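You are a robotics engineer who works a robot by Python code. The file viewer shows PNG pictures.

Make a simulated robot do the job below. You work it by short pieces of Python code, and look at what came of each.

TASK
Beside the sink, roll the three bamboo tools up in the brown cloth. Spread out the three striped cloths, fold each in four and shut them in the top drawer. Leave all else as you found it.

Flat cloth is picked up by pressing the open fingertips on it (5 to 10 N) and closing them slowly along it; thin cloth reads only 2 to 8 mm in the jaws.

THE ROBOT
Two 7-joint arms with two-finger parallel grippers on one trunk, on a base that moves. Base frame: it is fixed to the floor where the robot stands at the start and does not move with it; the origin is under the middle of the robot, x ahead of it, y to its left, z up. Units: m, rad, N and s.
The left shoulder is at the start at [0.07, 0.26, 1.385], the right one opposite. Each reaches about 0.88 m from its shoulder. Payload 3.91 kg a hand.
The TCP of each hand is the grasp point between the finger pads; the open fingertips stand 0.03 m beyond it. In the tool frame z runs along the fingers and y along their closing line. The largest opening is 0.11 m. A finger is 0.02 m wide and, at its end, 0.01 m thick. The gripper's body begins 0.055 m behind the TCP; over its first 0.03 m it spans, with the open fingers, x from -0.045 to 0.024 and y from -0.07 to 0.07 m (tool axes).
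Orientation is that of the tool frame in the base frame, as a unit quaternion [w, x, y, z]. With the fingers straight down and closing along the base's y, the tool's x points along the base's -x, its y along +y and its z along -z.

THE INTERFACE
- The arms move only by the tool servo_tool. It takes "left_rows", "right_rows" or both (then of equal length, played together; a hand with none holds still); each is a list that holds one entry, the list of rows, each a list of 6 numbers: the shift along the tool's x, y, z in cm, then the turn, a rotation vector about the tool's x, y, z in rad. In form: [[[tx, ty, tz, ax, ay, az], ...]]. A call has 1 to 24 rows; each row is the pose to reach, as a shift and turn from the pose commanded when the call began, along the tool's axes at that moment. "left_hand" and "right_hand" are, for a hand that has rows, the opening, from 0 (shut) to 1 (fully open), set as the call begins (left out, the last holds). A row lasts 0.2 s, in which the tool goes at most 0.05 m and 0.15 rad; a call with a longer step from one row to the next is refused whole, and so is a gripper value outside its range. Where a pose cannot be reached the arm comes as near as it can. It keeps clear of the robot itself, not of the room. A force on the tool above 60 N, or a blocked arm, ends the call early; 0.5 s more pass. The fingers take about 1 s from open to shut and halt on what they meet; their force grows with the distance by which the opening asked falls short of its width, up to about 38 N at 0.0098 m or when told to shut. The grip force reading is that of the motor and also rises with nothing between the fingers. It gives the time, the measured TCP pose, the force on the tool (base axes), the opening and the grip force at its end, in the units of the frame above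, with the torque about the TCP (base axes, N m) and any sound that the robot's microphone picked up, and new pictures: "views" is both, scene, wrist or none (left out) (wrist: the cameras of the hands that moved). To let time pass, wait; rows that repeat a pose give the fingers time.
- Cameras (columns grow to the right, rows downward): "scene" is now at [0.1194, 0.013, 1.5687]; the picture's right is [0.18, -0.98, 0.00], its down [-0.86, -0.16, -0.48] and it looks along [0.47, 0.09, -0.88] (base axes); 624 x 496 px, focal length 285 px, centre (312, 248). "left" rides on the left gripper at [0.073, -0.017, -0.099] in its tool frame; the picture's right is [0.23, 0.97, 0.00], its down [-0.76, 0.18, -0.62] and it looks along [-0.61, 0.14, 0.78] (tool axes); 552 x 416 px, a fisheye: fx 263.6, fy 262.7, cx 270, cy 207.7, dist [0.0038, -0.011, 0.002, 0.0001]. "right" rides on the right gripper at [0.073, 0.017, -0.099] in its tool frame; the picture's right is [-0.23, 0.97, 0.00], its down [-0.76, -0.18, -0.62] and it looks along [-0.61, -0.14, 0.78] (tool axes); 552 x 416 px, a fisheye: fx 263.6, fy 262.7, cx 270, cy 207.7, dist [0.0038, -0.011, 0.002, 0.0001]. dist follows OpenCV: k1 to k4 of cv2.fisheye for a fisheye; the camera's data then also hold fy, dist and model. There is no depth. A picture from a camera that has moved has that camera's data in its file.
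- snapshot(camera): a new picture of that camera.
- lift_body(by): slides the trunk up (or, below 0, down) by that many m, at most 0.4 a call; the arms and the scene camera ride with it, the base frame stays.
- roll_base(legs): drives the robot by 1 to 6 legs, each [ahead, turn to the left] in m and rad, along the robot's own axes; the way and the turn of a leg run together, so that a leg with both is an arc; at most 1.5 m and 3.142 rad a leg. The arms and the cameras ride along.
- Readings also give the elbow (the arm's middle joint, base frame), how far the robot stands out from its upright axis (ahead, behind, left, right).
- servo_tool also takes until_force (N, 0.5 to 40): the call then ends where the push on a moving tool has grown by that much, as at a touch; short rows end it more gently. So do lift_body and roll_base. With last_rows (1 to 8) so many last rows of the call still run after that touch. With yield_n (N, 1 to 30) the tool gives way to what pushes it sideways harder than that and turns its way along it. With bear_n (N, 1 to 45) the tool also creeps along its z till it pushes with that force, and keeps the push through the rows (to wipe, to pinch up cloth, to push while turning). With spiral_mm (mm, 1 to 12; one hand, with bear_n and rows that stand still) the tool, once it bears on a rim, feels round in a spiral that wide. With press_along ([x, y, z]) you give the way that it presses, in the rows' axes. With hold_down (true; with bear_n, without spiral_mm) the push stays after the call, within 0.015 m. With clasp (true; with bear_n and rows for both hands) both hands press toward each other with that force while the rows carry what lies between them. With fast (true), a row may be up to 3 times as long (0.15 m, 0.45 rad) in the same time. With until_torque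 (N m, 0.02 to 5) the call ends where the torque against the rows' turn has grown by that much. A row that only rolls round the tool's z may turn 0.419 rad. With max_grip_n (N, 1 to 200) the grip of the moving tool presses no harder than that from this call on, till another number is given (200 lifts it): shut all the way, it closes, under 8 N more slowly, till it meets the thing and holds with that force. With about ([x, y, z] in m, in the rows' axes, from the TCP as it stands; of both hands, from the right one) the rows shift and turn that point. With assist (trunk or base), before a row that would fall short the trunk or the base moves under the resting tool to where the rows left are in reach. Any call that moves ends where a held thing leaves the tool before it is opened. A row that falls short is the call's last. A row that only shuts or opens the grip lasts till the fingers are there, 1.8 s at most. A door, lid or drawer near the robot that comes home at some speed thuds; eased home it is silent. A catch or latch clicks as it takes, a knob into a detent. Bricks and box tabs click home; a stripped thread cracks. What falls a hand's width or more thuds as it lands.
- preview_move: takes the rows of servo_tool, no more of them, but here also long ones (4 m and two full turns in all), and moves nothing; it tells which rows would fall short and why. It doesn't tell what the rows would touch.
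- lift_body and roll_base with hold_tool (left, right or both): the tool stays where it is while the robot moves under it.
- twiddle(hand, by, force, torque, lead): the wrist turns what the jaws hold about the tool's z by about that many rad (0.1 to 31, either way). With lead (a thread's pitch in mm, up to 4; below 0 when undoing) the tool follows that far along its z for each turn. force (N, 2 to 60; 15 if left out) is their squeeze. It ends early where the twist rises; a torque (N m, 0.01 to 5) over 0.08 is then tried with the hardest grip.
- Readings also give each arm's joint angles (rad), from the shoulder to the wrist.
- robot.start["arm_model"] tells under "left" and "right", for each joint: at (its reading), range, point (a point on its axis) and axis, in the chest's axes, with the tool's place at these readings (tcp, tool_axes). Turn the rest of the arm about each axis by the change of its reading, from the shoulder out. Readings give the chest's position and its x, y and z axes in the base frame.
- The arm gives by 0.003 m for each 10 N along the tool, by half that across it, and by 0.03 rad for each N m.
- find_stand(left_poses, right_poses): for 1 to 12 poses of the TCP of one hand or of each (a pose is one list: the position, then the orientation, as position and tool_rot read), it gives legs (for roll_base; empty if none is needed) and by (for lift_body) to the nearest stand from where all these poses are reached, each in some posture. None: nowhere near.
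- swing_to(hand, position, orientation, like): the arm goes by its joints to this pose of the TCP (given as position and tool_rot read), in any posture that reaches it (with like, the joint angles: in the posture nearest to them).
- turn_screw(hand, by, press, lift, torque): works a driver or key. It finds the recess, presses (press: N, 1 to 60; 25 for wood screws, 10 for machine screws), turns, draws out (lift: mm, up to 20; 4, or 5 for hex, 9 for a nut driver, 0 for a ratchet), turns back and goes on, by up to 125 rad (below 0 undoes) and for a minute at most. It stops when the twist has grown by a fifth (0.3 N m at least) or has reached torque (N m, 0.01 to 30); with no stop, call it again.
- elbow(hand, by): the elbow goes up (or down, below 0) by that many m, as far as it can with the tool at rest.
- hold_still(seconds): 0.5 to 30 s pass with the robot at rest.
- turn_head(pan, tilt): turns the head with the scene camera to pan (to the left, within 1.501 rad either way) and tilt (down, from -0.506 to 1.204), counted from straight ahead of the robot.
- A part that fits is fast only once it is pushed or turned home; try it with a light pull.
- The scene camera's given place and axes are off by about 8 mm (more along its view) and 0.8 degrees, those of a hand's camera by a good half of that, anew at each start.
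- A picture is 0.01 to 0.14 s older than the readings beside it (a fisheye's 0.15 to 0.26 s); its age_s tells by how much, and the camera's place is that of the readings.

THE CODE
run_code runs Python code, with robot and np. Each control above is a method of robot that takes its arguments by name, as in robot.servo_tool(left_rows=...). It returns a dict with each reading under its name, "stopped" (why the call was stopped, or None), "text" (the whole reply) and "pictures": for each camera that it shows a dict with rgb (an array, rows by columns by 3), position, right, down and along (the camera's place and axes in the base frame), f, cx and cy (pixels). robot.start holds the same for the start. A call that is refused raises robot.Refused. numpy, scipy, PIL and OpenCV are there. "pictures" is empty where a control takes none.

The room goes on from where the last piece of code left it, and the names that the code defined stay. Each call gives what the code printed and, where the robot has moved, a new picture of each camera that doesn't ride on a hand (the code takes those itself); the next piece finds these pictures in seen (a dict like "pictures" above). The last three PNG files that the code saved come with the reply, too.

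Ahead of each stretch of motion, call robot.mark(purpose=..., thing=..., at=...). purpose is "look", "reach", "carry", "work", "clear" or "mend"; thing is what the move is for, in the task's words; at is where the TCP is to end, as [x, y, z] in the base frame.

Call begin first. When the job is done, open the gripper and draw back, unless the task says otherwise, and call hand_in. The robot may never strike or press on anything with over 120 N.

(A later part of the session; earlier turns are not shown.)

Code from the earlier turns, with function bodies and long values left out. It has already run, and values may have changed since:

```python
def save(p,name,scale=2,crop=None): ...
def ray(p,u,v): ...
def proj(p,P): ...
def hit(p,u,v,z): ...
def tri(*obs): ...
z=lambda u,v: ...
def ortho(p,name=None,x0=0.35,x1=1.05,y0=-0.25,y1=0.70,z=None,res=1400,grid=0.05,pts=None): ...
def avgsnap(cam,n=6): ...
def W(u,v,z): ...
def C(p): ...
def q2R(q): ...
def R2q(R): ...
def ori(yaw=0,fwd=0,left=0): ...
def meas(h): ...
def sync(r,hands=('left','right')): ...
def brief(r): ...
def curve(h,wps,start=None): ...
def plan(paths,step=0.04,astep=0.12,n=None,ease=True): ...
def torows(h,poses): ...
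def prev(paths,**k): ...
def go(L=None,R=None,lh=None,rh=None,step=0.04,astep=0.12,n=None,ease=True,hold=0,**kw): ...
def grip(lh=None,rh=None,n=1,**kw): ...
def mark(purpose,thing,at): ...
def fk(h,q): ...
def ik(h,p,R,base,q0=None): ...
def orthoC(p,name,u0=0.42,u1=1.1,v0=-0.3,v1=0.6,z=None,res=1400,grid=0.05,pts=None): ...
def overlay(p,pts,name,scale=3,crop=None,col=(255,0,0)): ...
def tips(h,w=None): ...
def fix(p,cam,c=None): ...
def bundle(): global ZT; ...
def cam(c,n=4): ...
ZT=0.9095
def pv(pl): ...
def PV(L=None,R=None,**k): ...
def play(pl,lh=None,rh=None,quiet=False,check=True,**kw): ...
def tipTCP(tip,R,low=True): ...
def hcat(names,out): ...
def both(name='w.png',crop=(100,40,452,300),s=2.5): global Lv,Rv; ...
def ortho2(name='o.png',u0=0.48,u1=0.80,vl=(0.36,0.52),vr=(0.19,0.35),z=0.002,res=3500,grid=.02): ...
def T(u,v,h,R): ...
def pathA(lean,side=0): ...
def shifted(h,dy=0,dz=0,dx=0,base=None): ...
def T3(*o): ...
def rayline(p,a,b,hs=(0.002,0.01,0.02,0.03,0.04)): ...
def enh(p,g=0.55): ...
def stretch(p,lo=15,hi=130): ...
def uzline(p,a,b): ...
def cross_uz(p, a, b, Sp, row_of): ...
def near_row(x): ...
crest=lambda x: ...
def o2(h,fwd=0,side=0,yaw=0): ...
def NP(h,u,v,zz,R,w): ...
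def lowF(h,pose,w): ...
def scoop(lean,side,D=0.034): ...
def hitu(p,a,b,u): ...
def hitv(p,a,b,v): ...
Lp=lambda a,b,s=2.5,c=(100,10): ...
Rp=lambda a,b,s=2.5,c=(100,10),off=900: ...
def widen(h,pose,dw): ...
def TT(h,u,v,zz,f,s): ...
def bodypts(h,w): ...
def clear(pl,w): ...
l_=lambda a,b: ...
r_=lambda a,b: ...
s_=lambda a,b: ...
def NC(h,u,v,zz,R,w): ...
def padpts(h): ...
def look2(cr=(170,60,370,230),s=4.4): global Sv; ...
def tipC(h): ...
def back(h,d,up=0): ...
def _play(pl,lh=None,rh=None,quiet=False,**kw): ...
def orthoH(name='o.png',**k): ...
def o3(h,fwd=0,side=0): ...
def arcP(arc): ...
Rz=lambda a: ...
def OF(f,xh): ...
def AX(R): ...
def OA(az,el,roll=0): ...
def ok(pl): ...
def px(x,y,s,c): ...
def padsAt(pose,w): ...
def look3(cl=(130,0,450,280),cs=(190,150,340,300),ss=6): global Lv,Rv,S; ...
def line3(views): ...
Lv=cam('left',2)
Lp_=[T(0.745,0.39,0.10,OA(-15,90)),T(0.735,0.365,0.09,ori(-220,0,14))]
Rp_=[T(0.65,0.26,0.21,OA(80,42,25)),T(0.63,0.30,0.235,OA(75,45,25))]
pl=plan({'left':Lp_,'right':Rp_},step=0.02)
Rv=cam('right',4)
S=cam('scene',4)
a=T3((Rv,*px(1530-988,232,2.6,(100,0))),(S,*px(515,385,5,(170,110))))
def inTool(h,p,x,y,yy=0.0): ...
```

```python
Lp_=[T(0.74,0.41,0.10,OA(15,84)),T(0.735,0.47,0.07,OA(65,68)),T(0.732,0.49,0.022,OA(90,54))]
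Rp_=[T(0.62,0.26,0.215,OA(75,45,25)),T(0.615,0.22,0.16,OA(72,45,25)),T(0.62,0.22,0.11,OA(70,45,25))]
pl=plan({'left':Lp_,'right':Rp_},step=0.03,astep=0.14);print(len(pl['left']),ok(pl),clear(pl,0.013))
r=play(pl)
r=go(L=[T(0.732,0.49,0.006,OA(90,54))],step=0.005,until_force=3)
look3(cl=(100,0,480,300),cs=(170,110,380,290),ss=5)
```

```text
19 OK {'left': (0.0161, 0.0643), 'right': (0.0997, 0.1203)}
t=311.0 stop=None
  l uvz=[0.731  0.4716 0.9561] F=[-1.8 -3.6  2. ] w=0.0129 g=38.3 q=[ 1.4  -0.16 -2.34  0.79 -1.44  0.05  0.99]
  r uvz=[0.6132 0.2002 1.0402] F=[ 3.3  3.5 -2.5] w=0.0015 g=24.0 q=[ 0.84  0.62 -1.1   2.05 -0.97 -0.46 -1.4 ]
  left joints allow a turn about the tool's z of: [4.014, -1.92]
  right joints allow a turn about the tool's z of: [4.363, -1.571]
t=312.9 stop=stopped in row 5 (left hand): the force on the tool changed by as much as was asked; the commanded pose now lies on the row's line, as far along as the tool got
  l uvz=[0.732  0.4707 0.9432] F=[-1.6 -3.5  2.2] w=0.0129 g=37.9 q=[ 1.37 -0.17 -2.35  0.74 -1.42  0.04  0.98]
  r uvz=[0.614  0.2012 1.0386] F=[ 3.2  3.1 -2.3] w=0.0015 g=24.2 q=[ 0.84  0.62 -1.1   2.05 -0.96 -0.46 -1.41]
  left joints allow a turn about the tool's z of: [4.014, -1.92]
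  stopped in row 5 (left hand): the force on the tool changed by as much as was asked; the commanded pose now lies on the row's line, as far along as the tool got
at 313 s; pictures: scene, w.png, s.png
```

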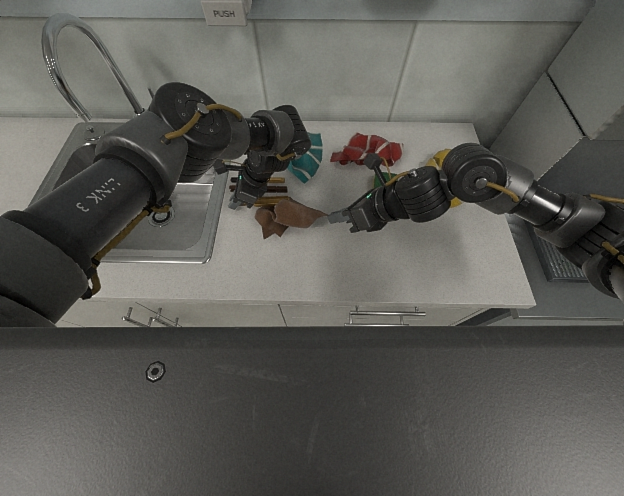

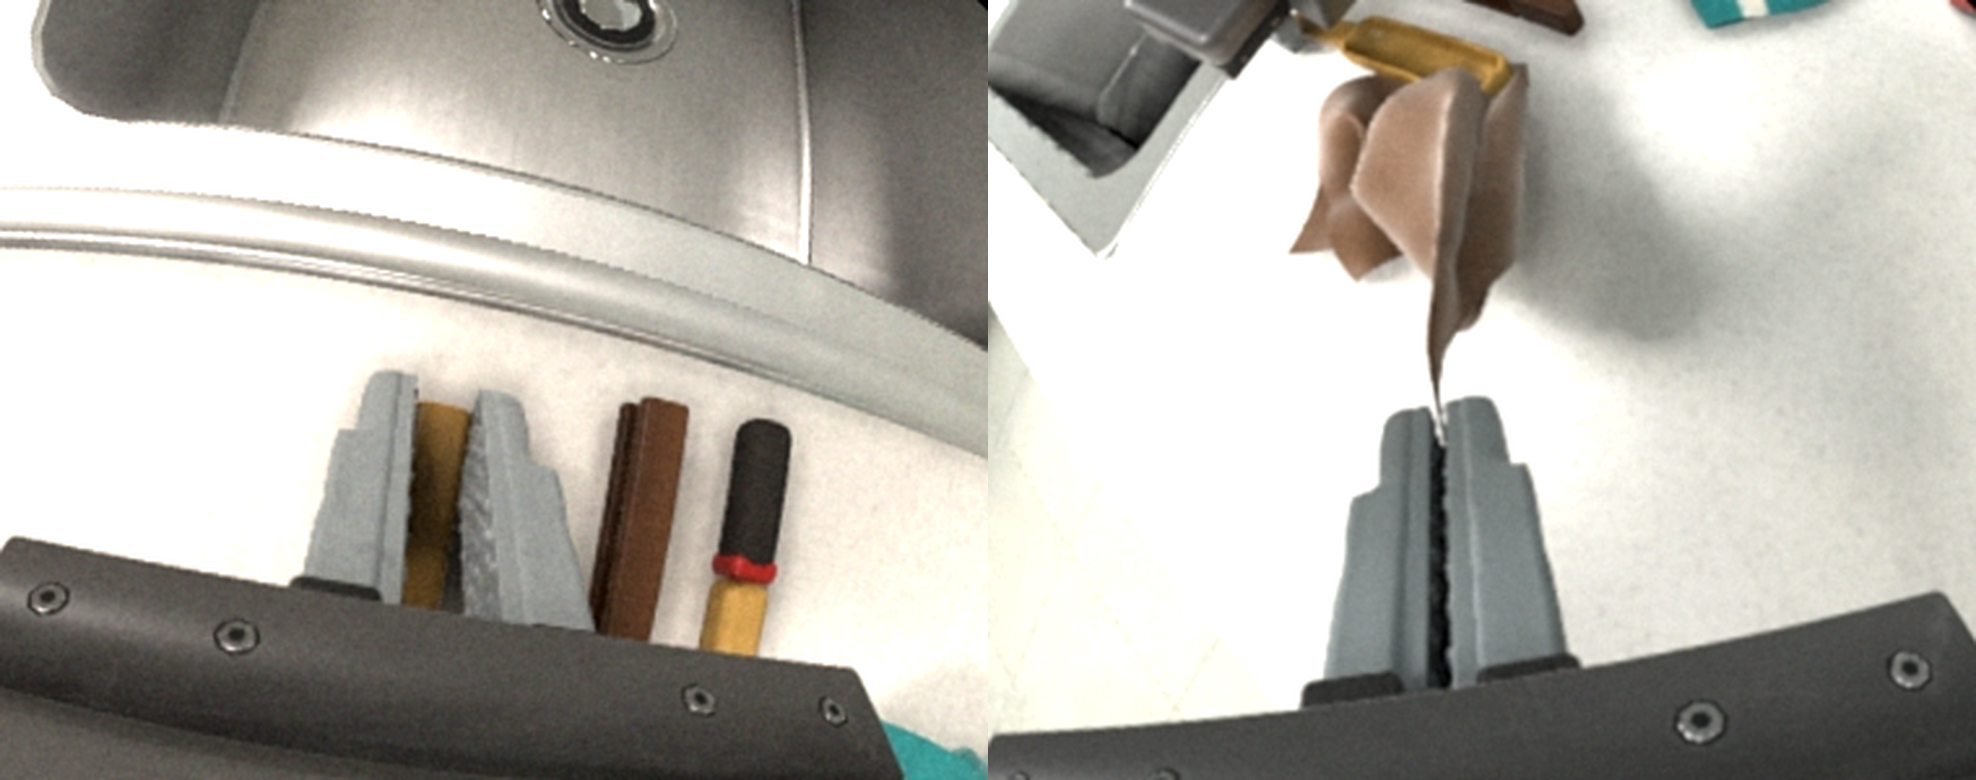

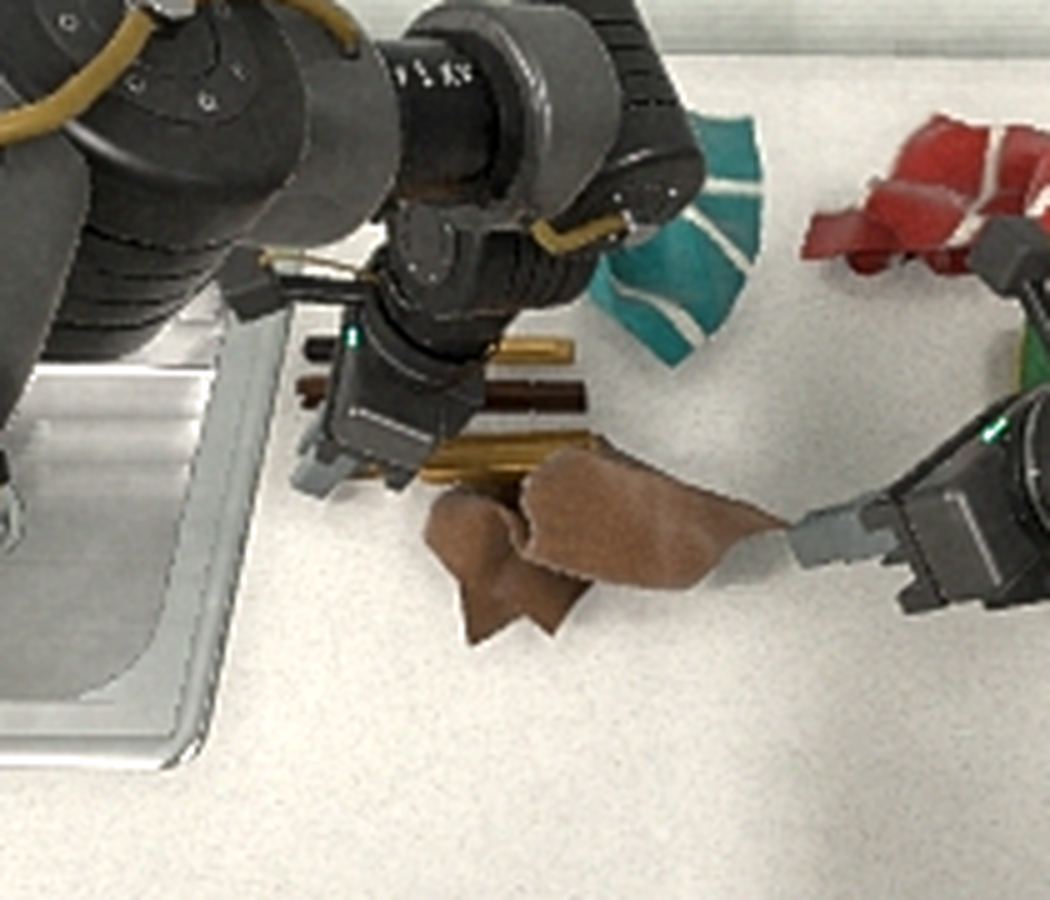

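```python
Rv=cam('right',6);S=cam('scene',6)
save(stretch(Rv,0,150),'b.png',10,(215,0,325,100));save(stretch(S,0,130),'a.png',14,(245,185,335,245))
```

```text
at 313 s; pictures: b.png, a.png
```

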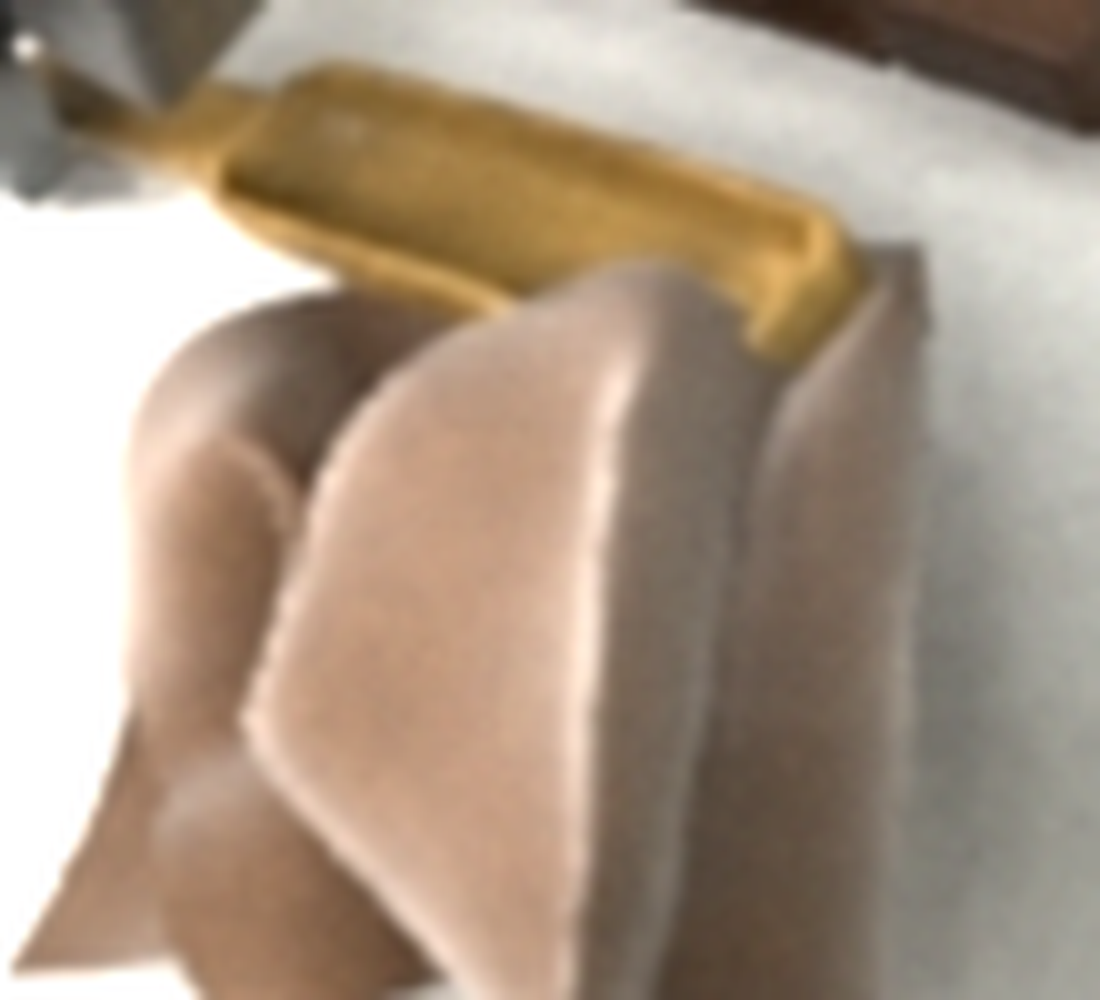

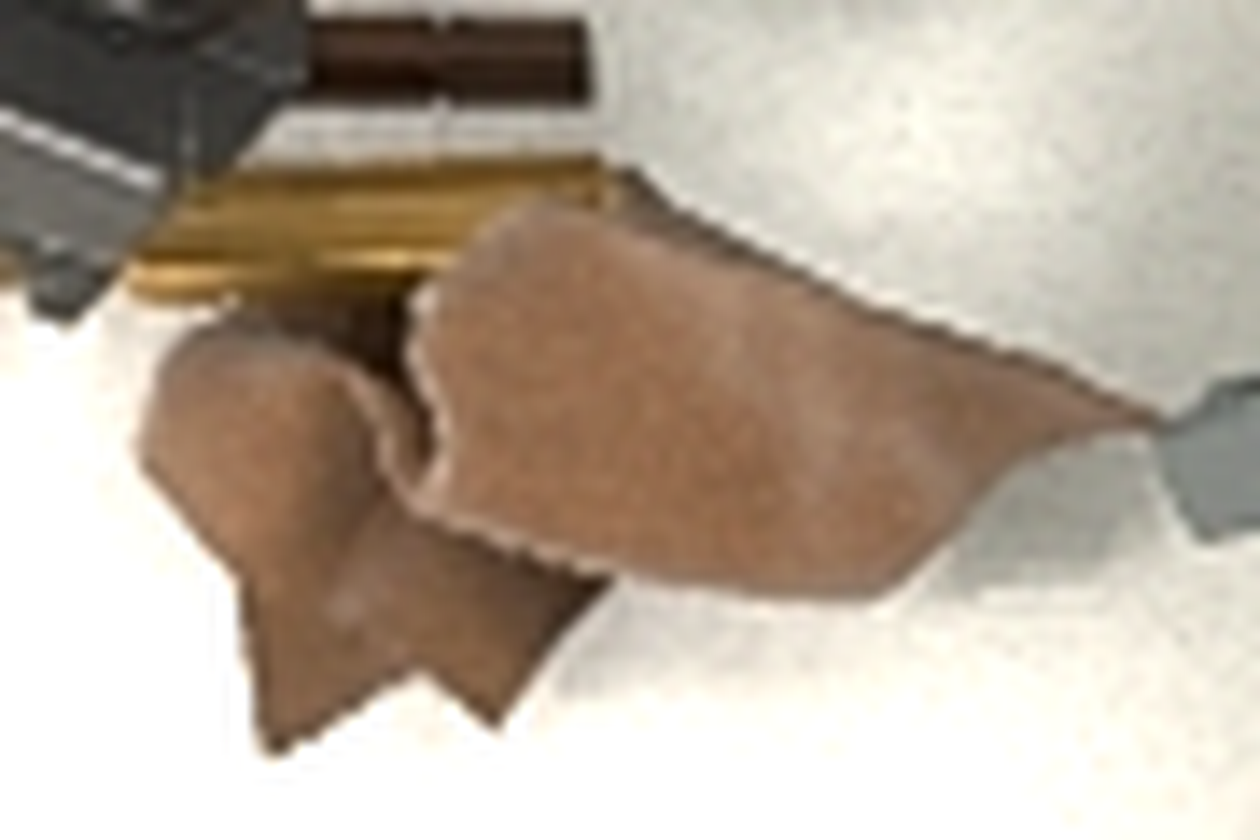

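```python
r=go(R=[T(0.635,0.24,0.115,OA(70,45,25))],n=2)
r=grip(lh=0.028,n=1,check=False)
Q=ori(-90,0,-22)
r=go(L=[T(0.732,0.475,0.035,ori(-90,0,15)),T(0.731,0.448,0.03,Q)],step=0.03,astep=0.14)
look3(cl=(100,0,480,300),cs=(170,110,380,290),ss=5)
```

```text
t=313.7 stop=None
  l uvz=[0.7313 0.4733 0.9432] F=[ 0.9 -0.7  0.5] w=0.0129 g=37.5 q=[ 1.37 -0.17 -2.36  0.73 -1.43  0.05  0.98]
  r uvz=[0.6284 0.2204 1.0448] F=[ 1.2  0.5 -0.8] w=0.0015 g=23.9 q=[ 0.88  0.56 -1.11  1.99 -0.99 -0.46 -1.39]
  right joints allow a turn about the tool's z of: [4.363, -1.571]
t=314.4 stop=None
  l uvz=[0.7314 0.473  0.9432] F=[ 0.8 -0.6  0.7] w=0.0277 g=0.0 q=[ 1.36 -0.18 -2.36  0.73 -1.43  0.05  0.97]
  r uvz=[0.6281 0.2203 1.045 ] F=[ 0.5  0.1 -0.4] w=0.0015 g=24.0 q=[ 0.88  0.56 -1.11  1.99 -0.99 -0.46 -1.39]
  left joints allow a turn about the tool's z of: [4.014, -1.92]
t=316.7 stop=None
  l uvz=[0.7314 0.4585 0.9671] F=[ 0.  -0.5  0. ] w=0.0277 g=0.1 q=[ 1.41  0.5  -1.9   1.31 -0.88  0.22  0.84]
  r uvz=[0.6281 0.2201 1.0449] F=[ 0.6  0.3 -0.5] w=0.0015 g=23.9 q=[ 0.88  0.56 -1.1   1.99 -0.99 -0.46 -1.39]
  left joints allow a turn about the tool's z of: [4.189, -2.443]
at 317 s; pictures: scene, w.png, s.png
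```

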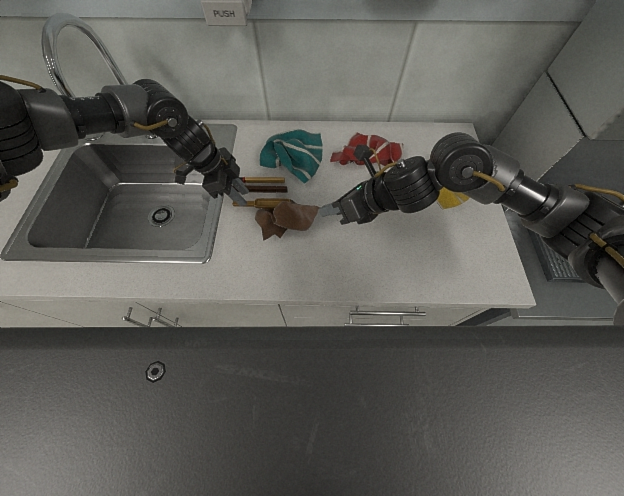

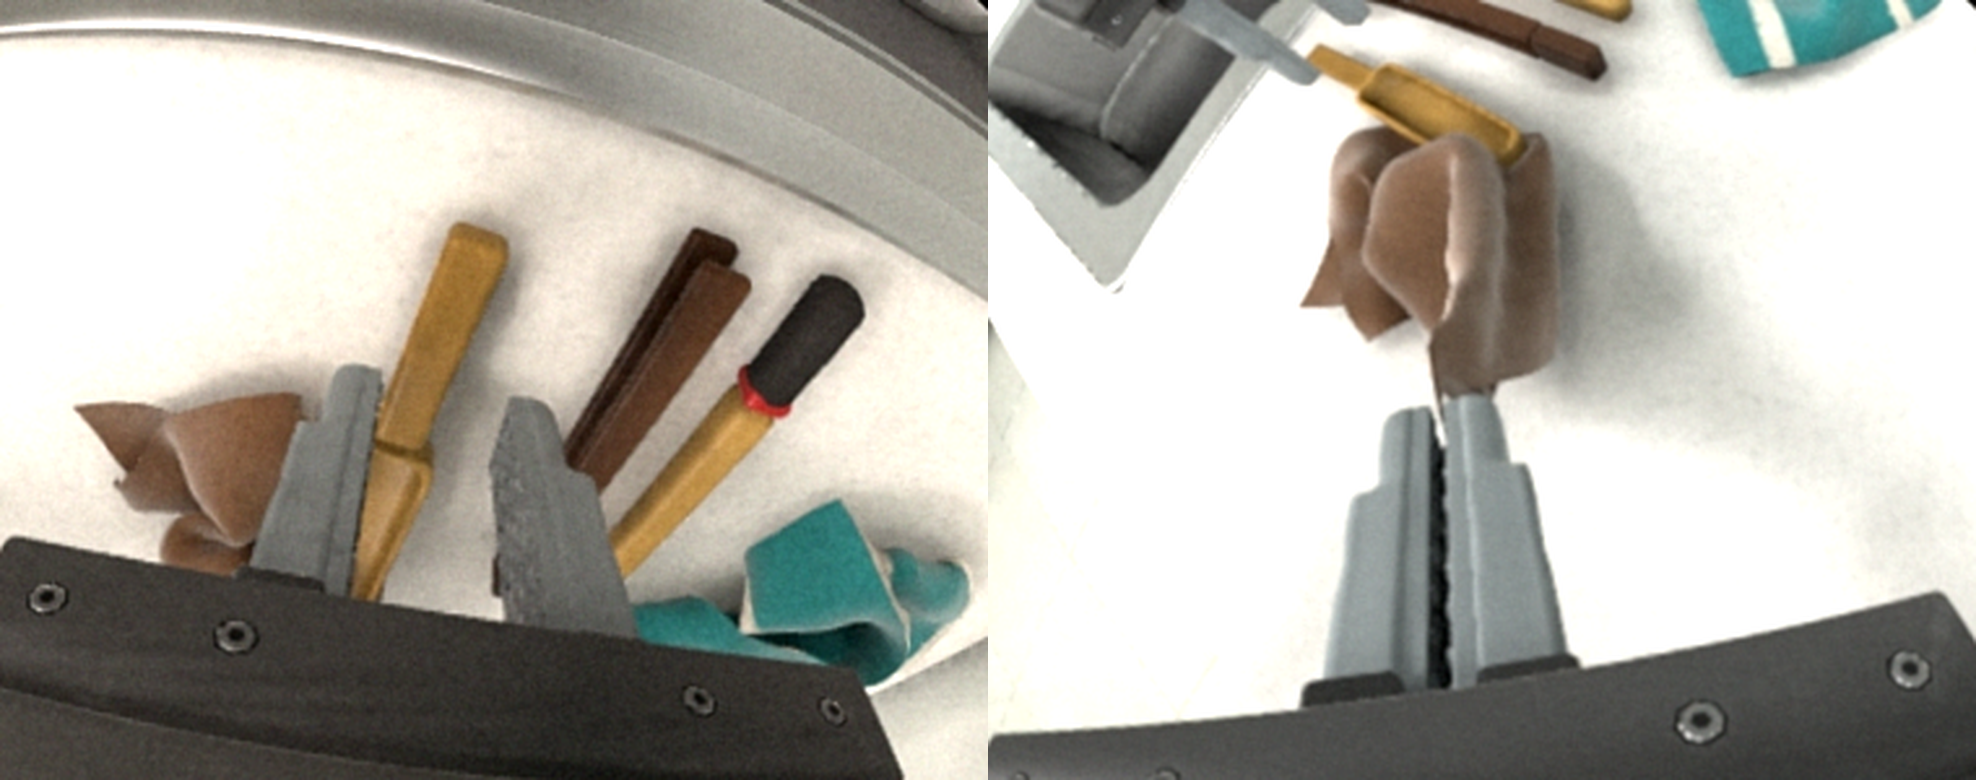

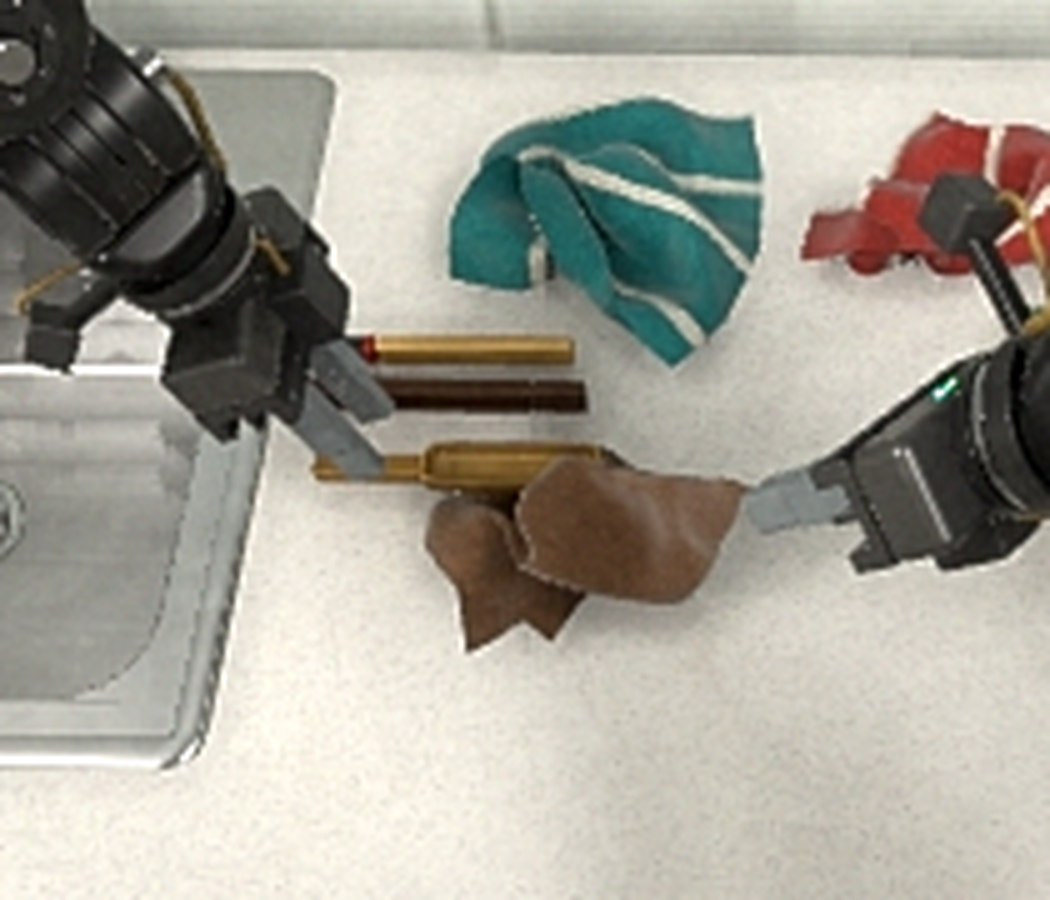

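```python
e=C(hit(Lv,*px(403,440,2.6,(100,0)),ZT+0.009));print(e)
r=go(L=[T(e[0],e[1]+0.014,0.0048,Q)],step=0.015)
r=grip(lh=0.0,n=1,check=False)
Rp_=[T(0.675,0.275,0.15,OA(75,45,25)),T(0.72,0.33,0.165,OA(80,42,25)),T(0.73,0.35,0.215,OA(80,40,25))]
pl=plan({'right':Rp_},step=0.02);print(ok(pl))
r=play(pl,until_force=8)
look3(cl=(100,0,480,300),cs=(170,110,380,290),ss=5)
```

```text
[0.7273 0.4119 0.9185]
t=318.0 stop=None
  l uvz=[0.7273 0.4359 0.9419] F=[-0.4 -0.1  0.2] w=0.0277 g=0.1 q=[ 1.37  0.44 -1.93  1.27 -0.81  0.21  0.85]
  r uvz=[0.6283 0.2206 1.0449] F=[ 0.5  0.3 -0.4] w=0.0015 g=24.2 q=[ 0.88  0.56 -1.11  1.99 -0.99 -0.46 -1.39]
  left joints allow a turn about the tool's z of: [4.189, -2.443]
t=318.8 stop=None
  l uvz=[0.7275 0.4364 0.9418] F=[-0.6 -0.1  0.3] w=0.0129 g=38.0 q=[ 1.37  0.45 -1.93  1.27 -0.81  0.22  0.85]
  r uvz=[0.6283 0.2205 1.0448] F=[ 0.6  0.3 -0.5] w=0.0015 g=23.8 q=[ 0.88  0.56 -1.11  1.99 -0.99 -0.46 -1.39]
  left joints allow a turn about the tool's z of: [4.189, -2.443]
OK
t=327.0 stop=None
  l uvz=[0.7279 0.4378 0.9471] F=[-0.8  3.7 12.4] w=0.0129 g=38.1 q=[ 1.38  0.46 -1.92  1.28 -0.81  0.22  0.85]
  r uvz=[0.7256 0.3286 1.1409] F=[ 0.6 -1.2 -6.3] w=0.0015 g=24.1 q=[ 1.18  0.25 -1.09  1.5  -1.06 -0.16 -1.53]
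  right joints allow a turn about the tool's z of: [4.712, -2.094]
at 327 s; pictures: scene, w.png, s.png
```

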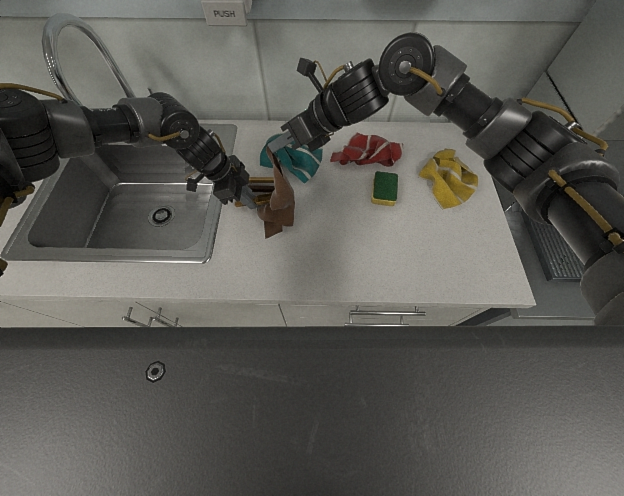

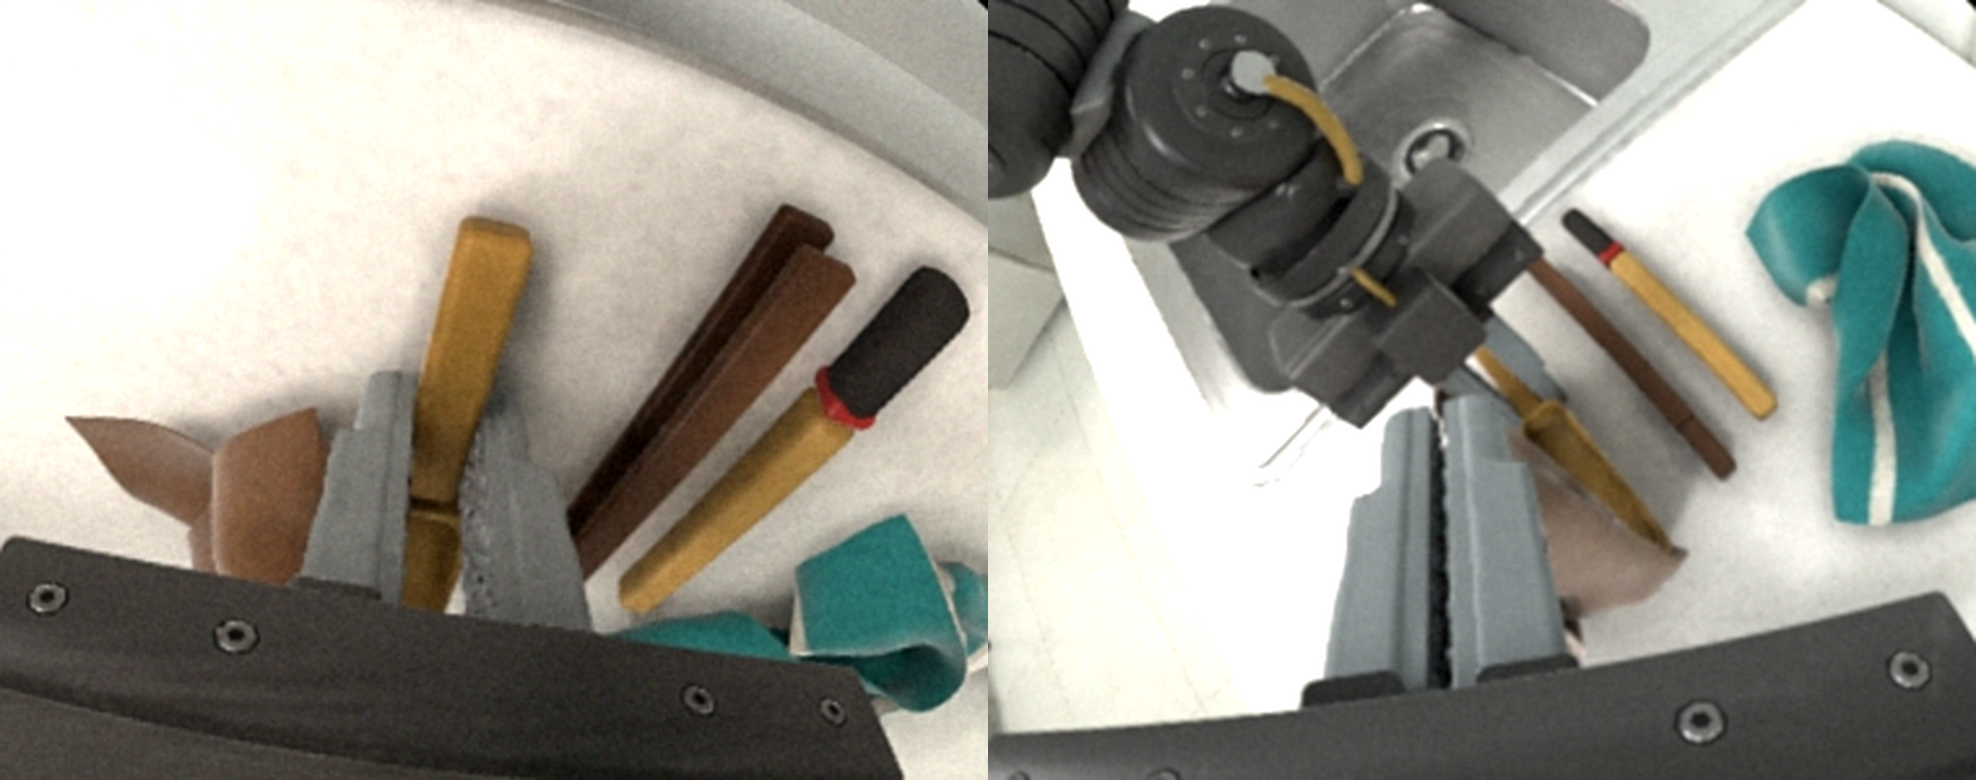

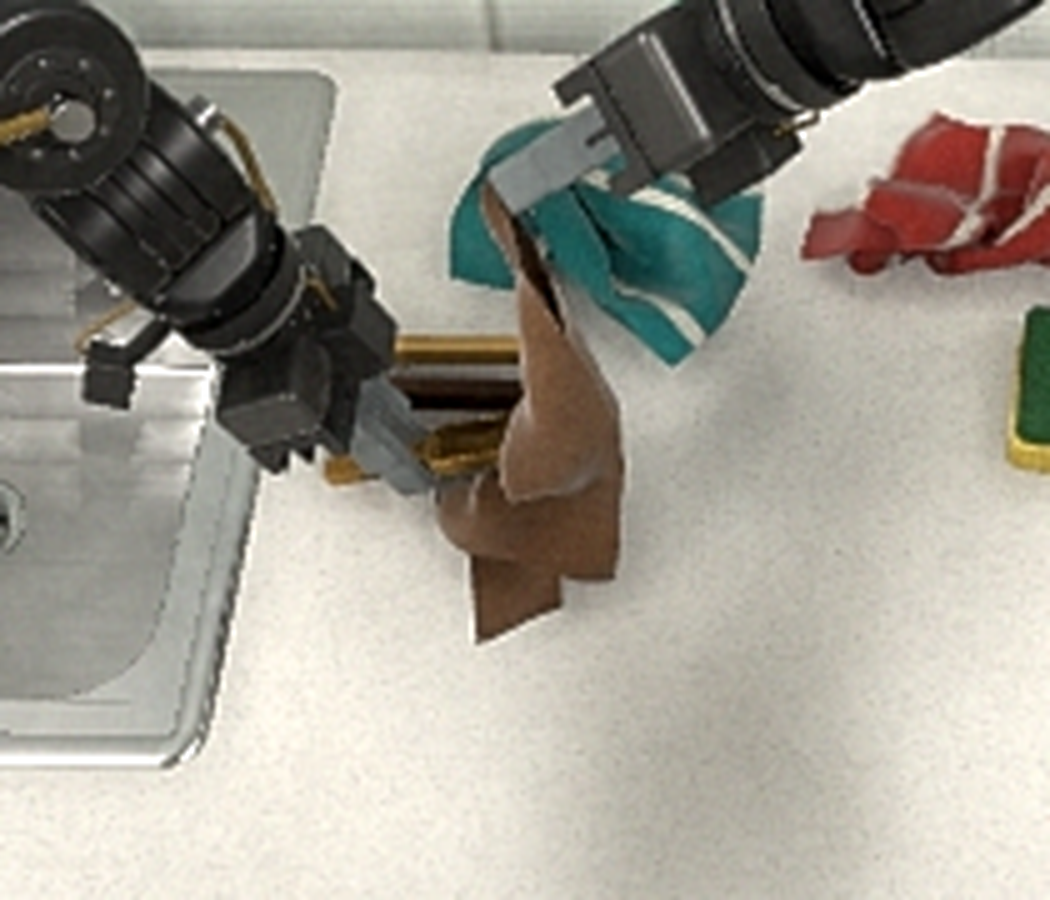

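```python
Rv=cam('right',8);S=cam('scene',6)
save(stretch(Rv,0,150),'b.png',10,(280,140,400,260));save(stretch(S,0,130),'a.png',11,(235,140,315,245))
```

```text
at 327 s; pictures: b.png, a.png
```

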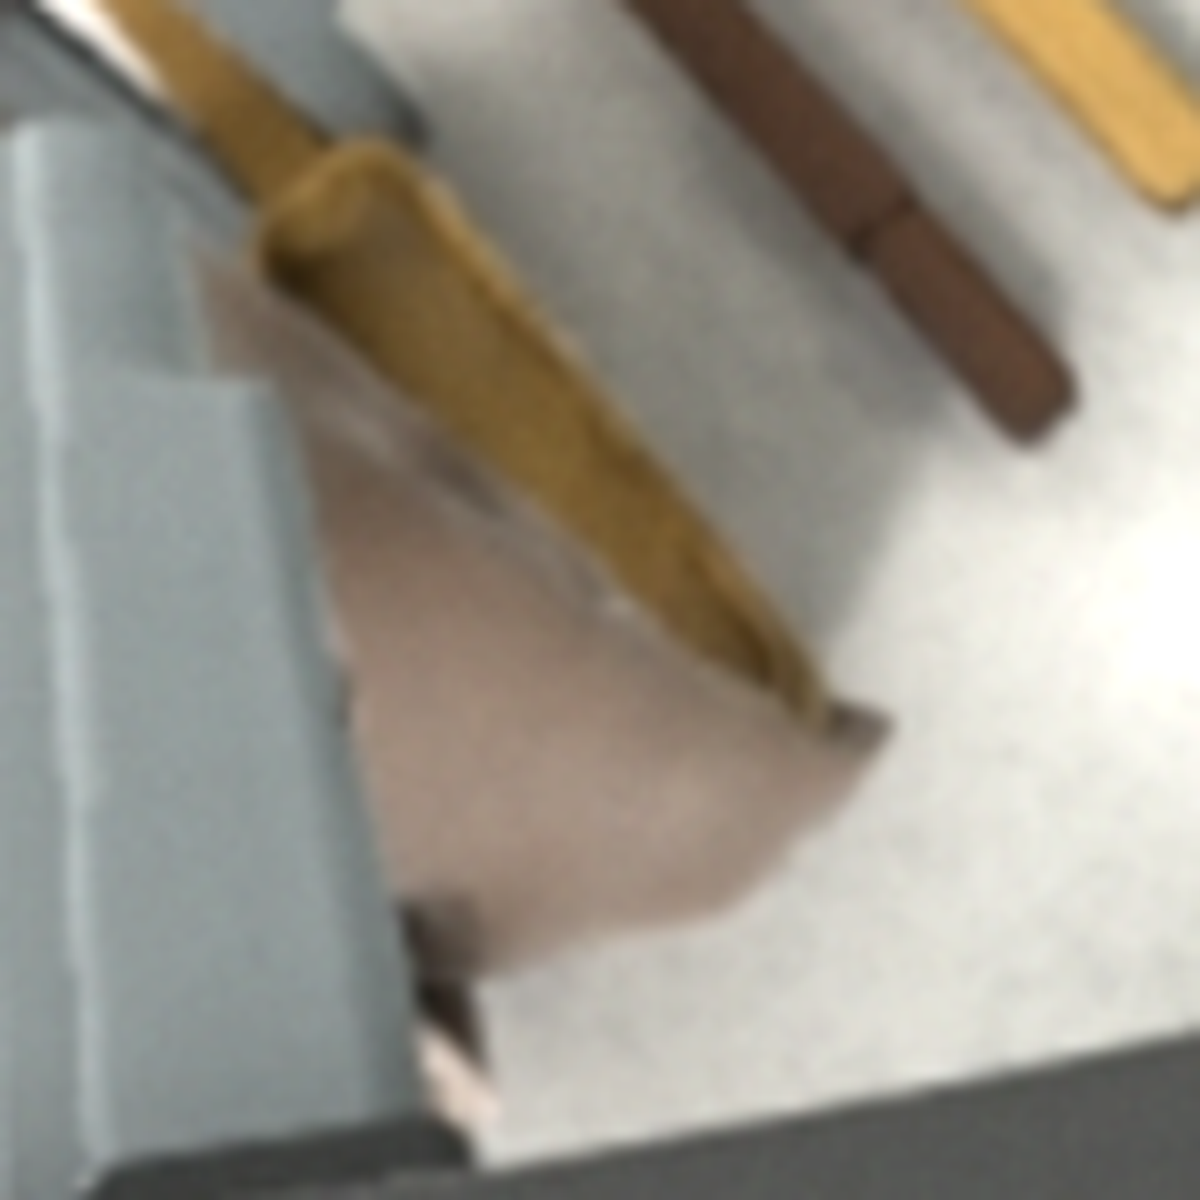

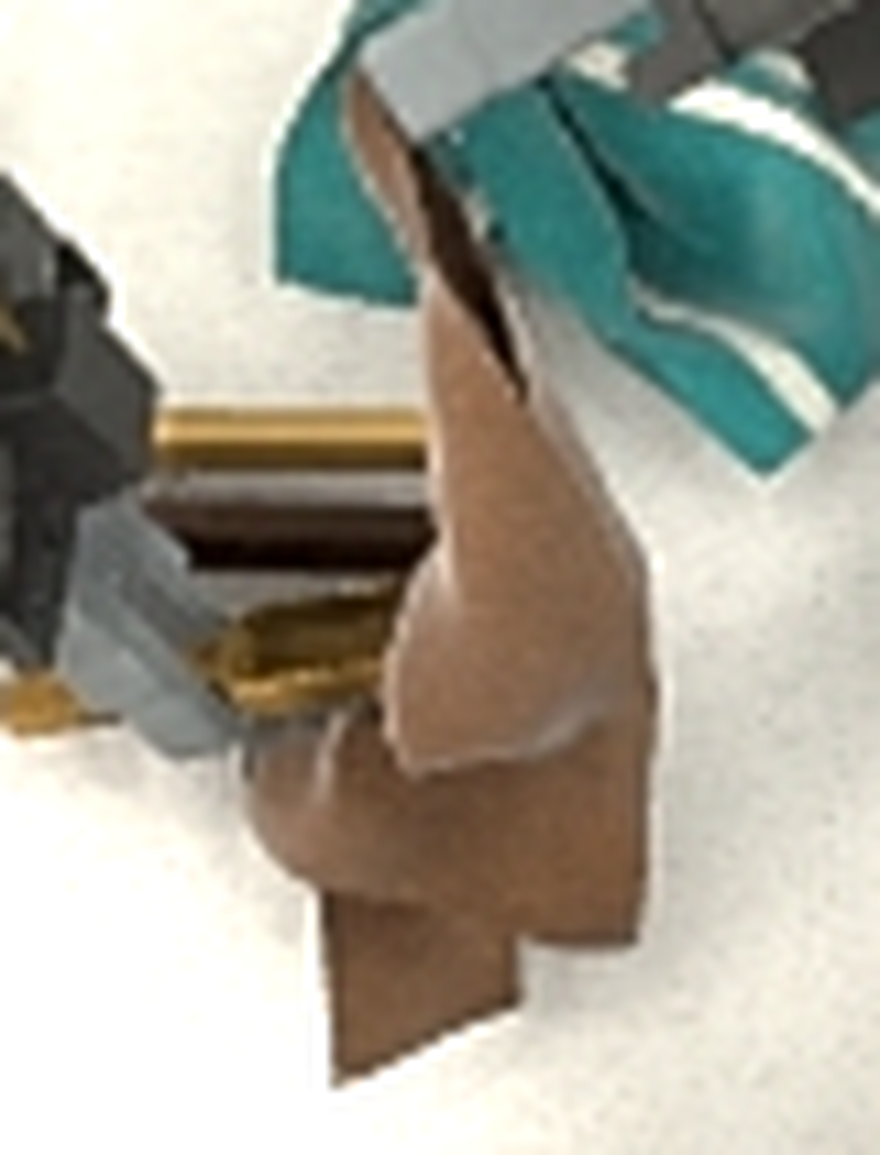

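```python
H=np.array([0.72,0.32,0.045])
def sph(el,az,rad): 
    e,a=np.radians([el,az]);return H+rad*np.array([np.cos(e)*np.cos(a),np.cos(e)*np.sin(a),np.sin(e)])
Rp_=[T(*sph(e,-100,rr),OA(80,42,25)) for e,rr in [(88,0.180),(75,0.181),(60,0.181),(45,0.180),(35,0.178)]]
pl=plan({'right':Rp_},step=0.014);print(ok(pl),len(pl['right']))
r=play(pl,until_force=10)
look3(cl=(100,0,480,300),cs=(170,110,380,290),ss=5)
```

```text
OK 16
t=335.9 stop=None
  l uvz=[0.7277 0.4341 0.9467] F=[-1.7 -4.6 11. ] w=0.0129 g=38.0 q=[ 1.38  0.45 -1.92  1.28 -0.81  0.21  0.85]
  r uvz=[0.6914 0.1573 1.0764] F=[ 1.6  5.2 -3.8] w=0.0015 g=24.3 q=[ 0.98  0.65 -1.03  1.75 -1.04 -0.04 -1.68]
  right joints allow a turn about the tool's z of: [4.712, -1.396]
at 336 s; pictures: scene, w.png, s.png
```

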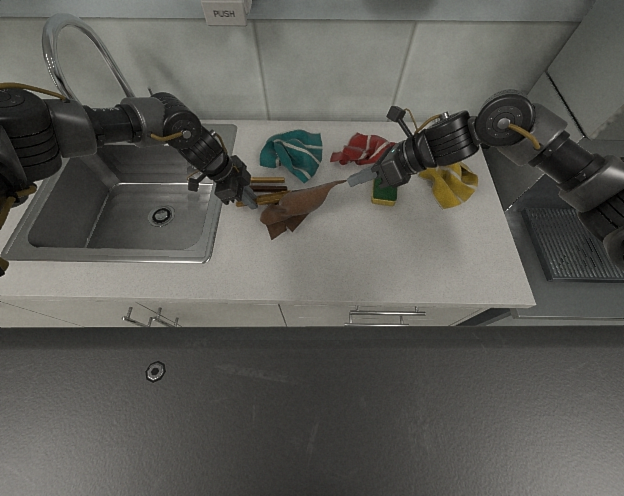

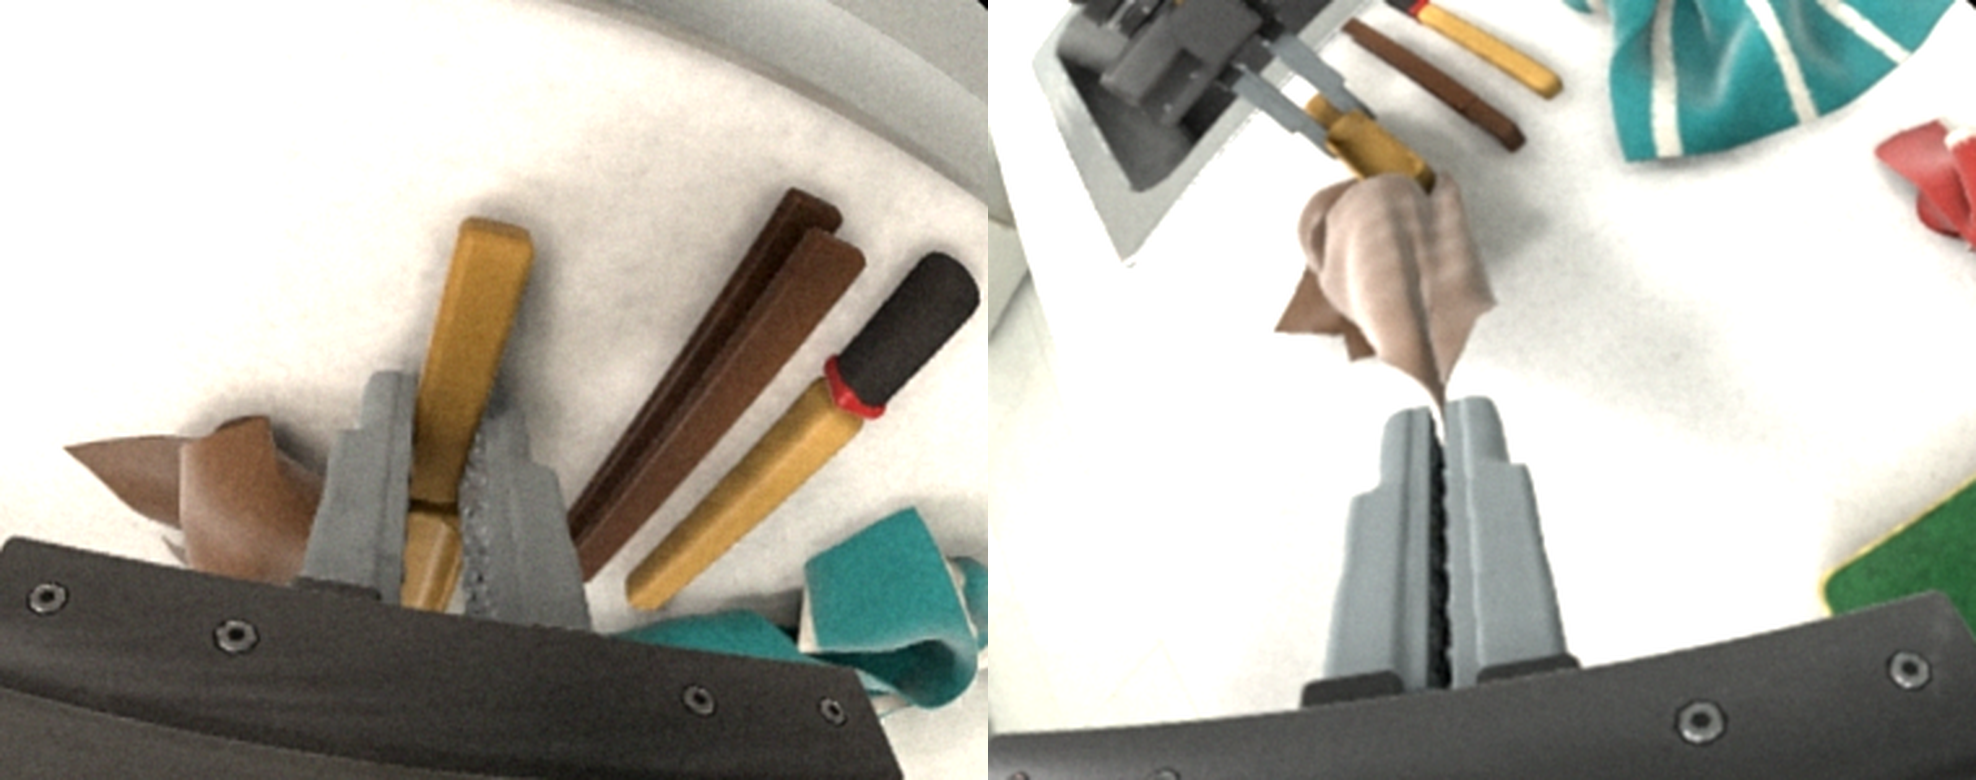

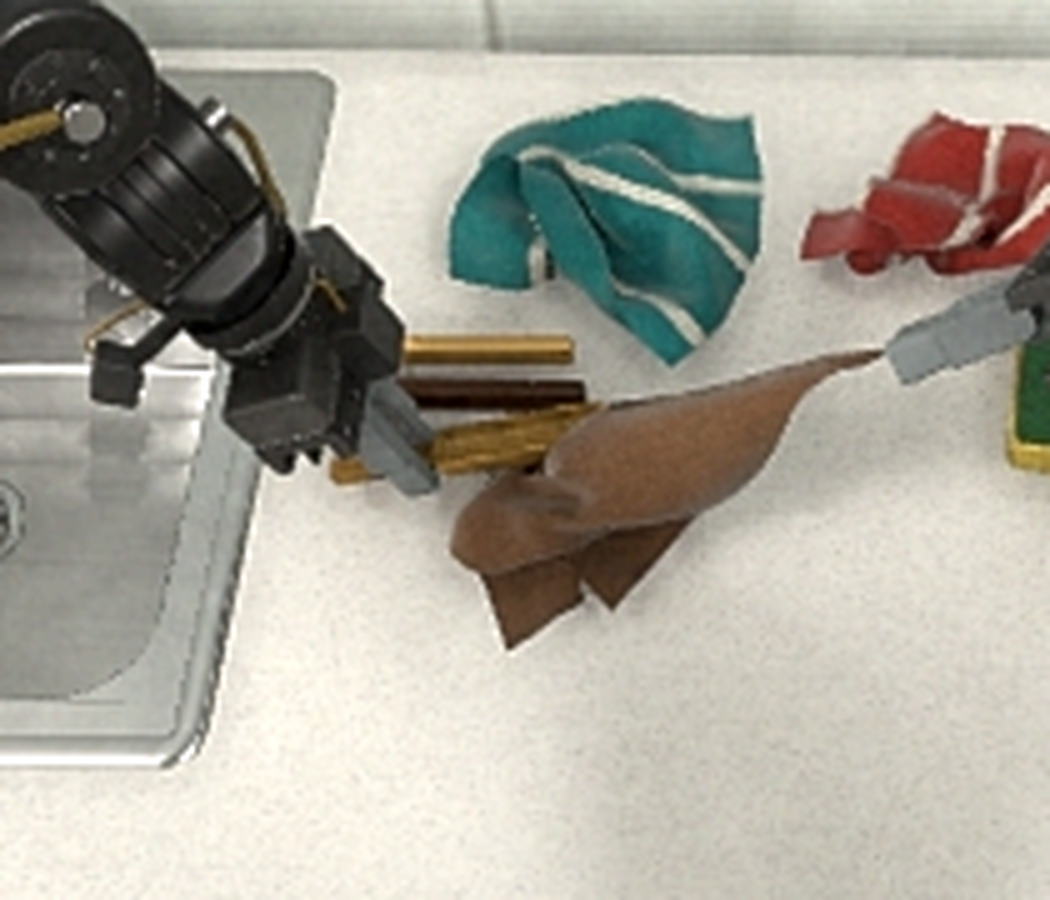

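```python
Rp_=[T(*sph(24,-102,0.182),OA(80,42,25)),T(*sph(20,-102,0.225),OA(80,42,25))]
pl=plan({'right':Rp_},step=0.007);print(ok(pl),len(pl['right']),clear(pl,0.002))
r=play(pl,until_force=22)
look3(cl=(100,0,480,300),cs=(170,110,420,290),ss=5)
```

```text
OK 13 {'right': (0.1098, 0.1236)}
t=339.8 stop=None
  l uvz=[0.7272 0.4308 0.9456] F=[ -2.1 -10.1   8.4] w=0.0129 g=37.1 q=[ 1.37  0.44 -1.92  1.28 -0.8   0.22  0.85]
  r uvz=[0.6728 0.0937 1.0516] F=[ 2.3  7.8 -3. ] w=0.0015 g=24.4 q=[ 0.89  0.8  -1.01  1.78 -0.99  0.04 -1.78]
  right joints allow a turn about the tool's z of: [4.887, -1.222]
at 340 s; pictures: scene, w.png, s.png
```

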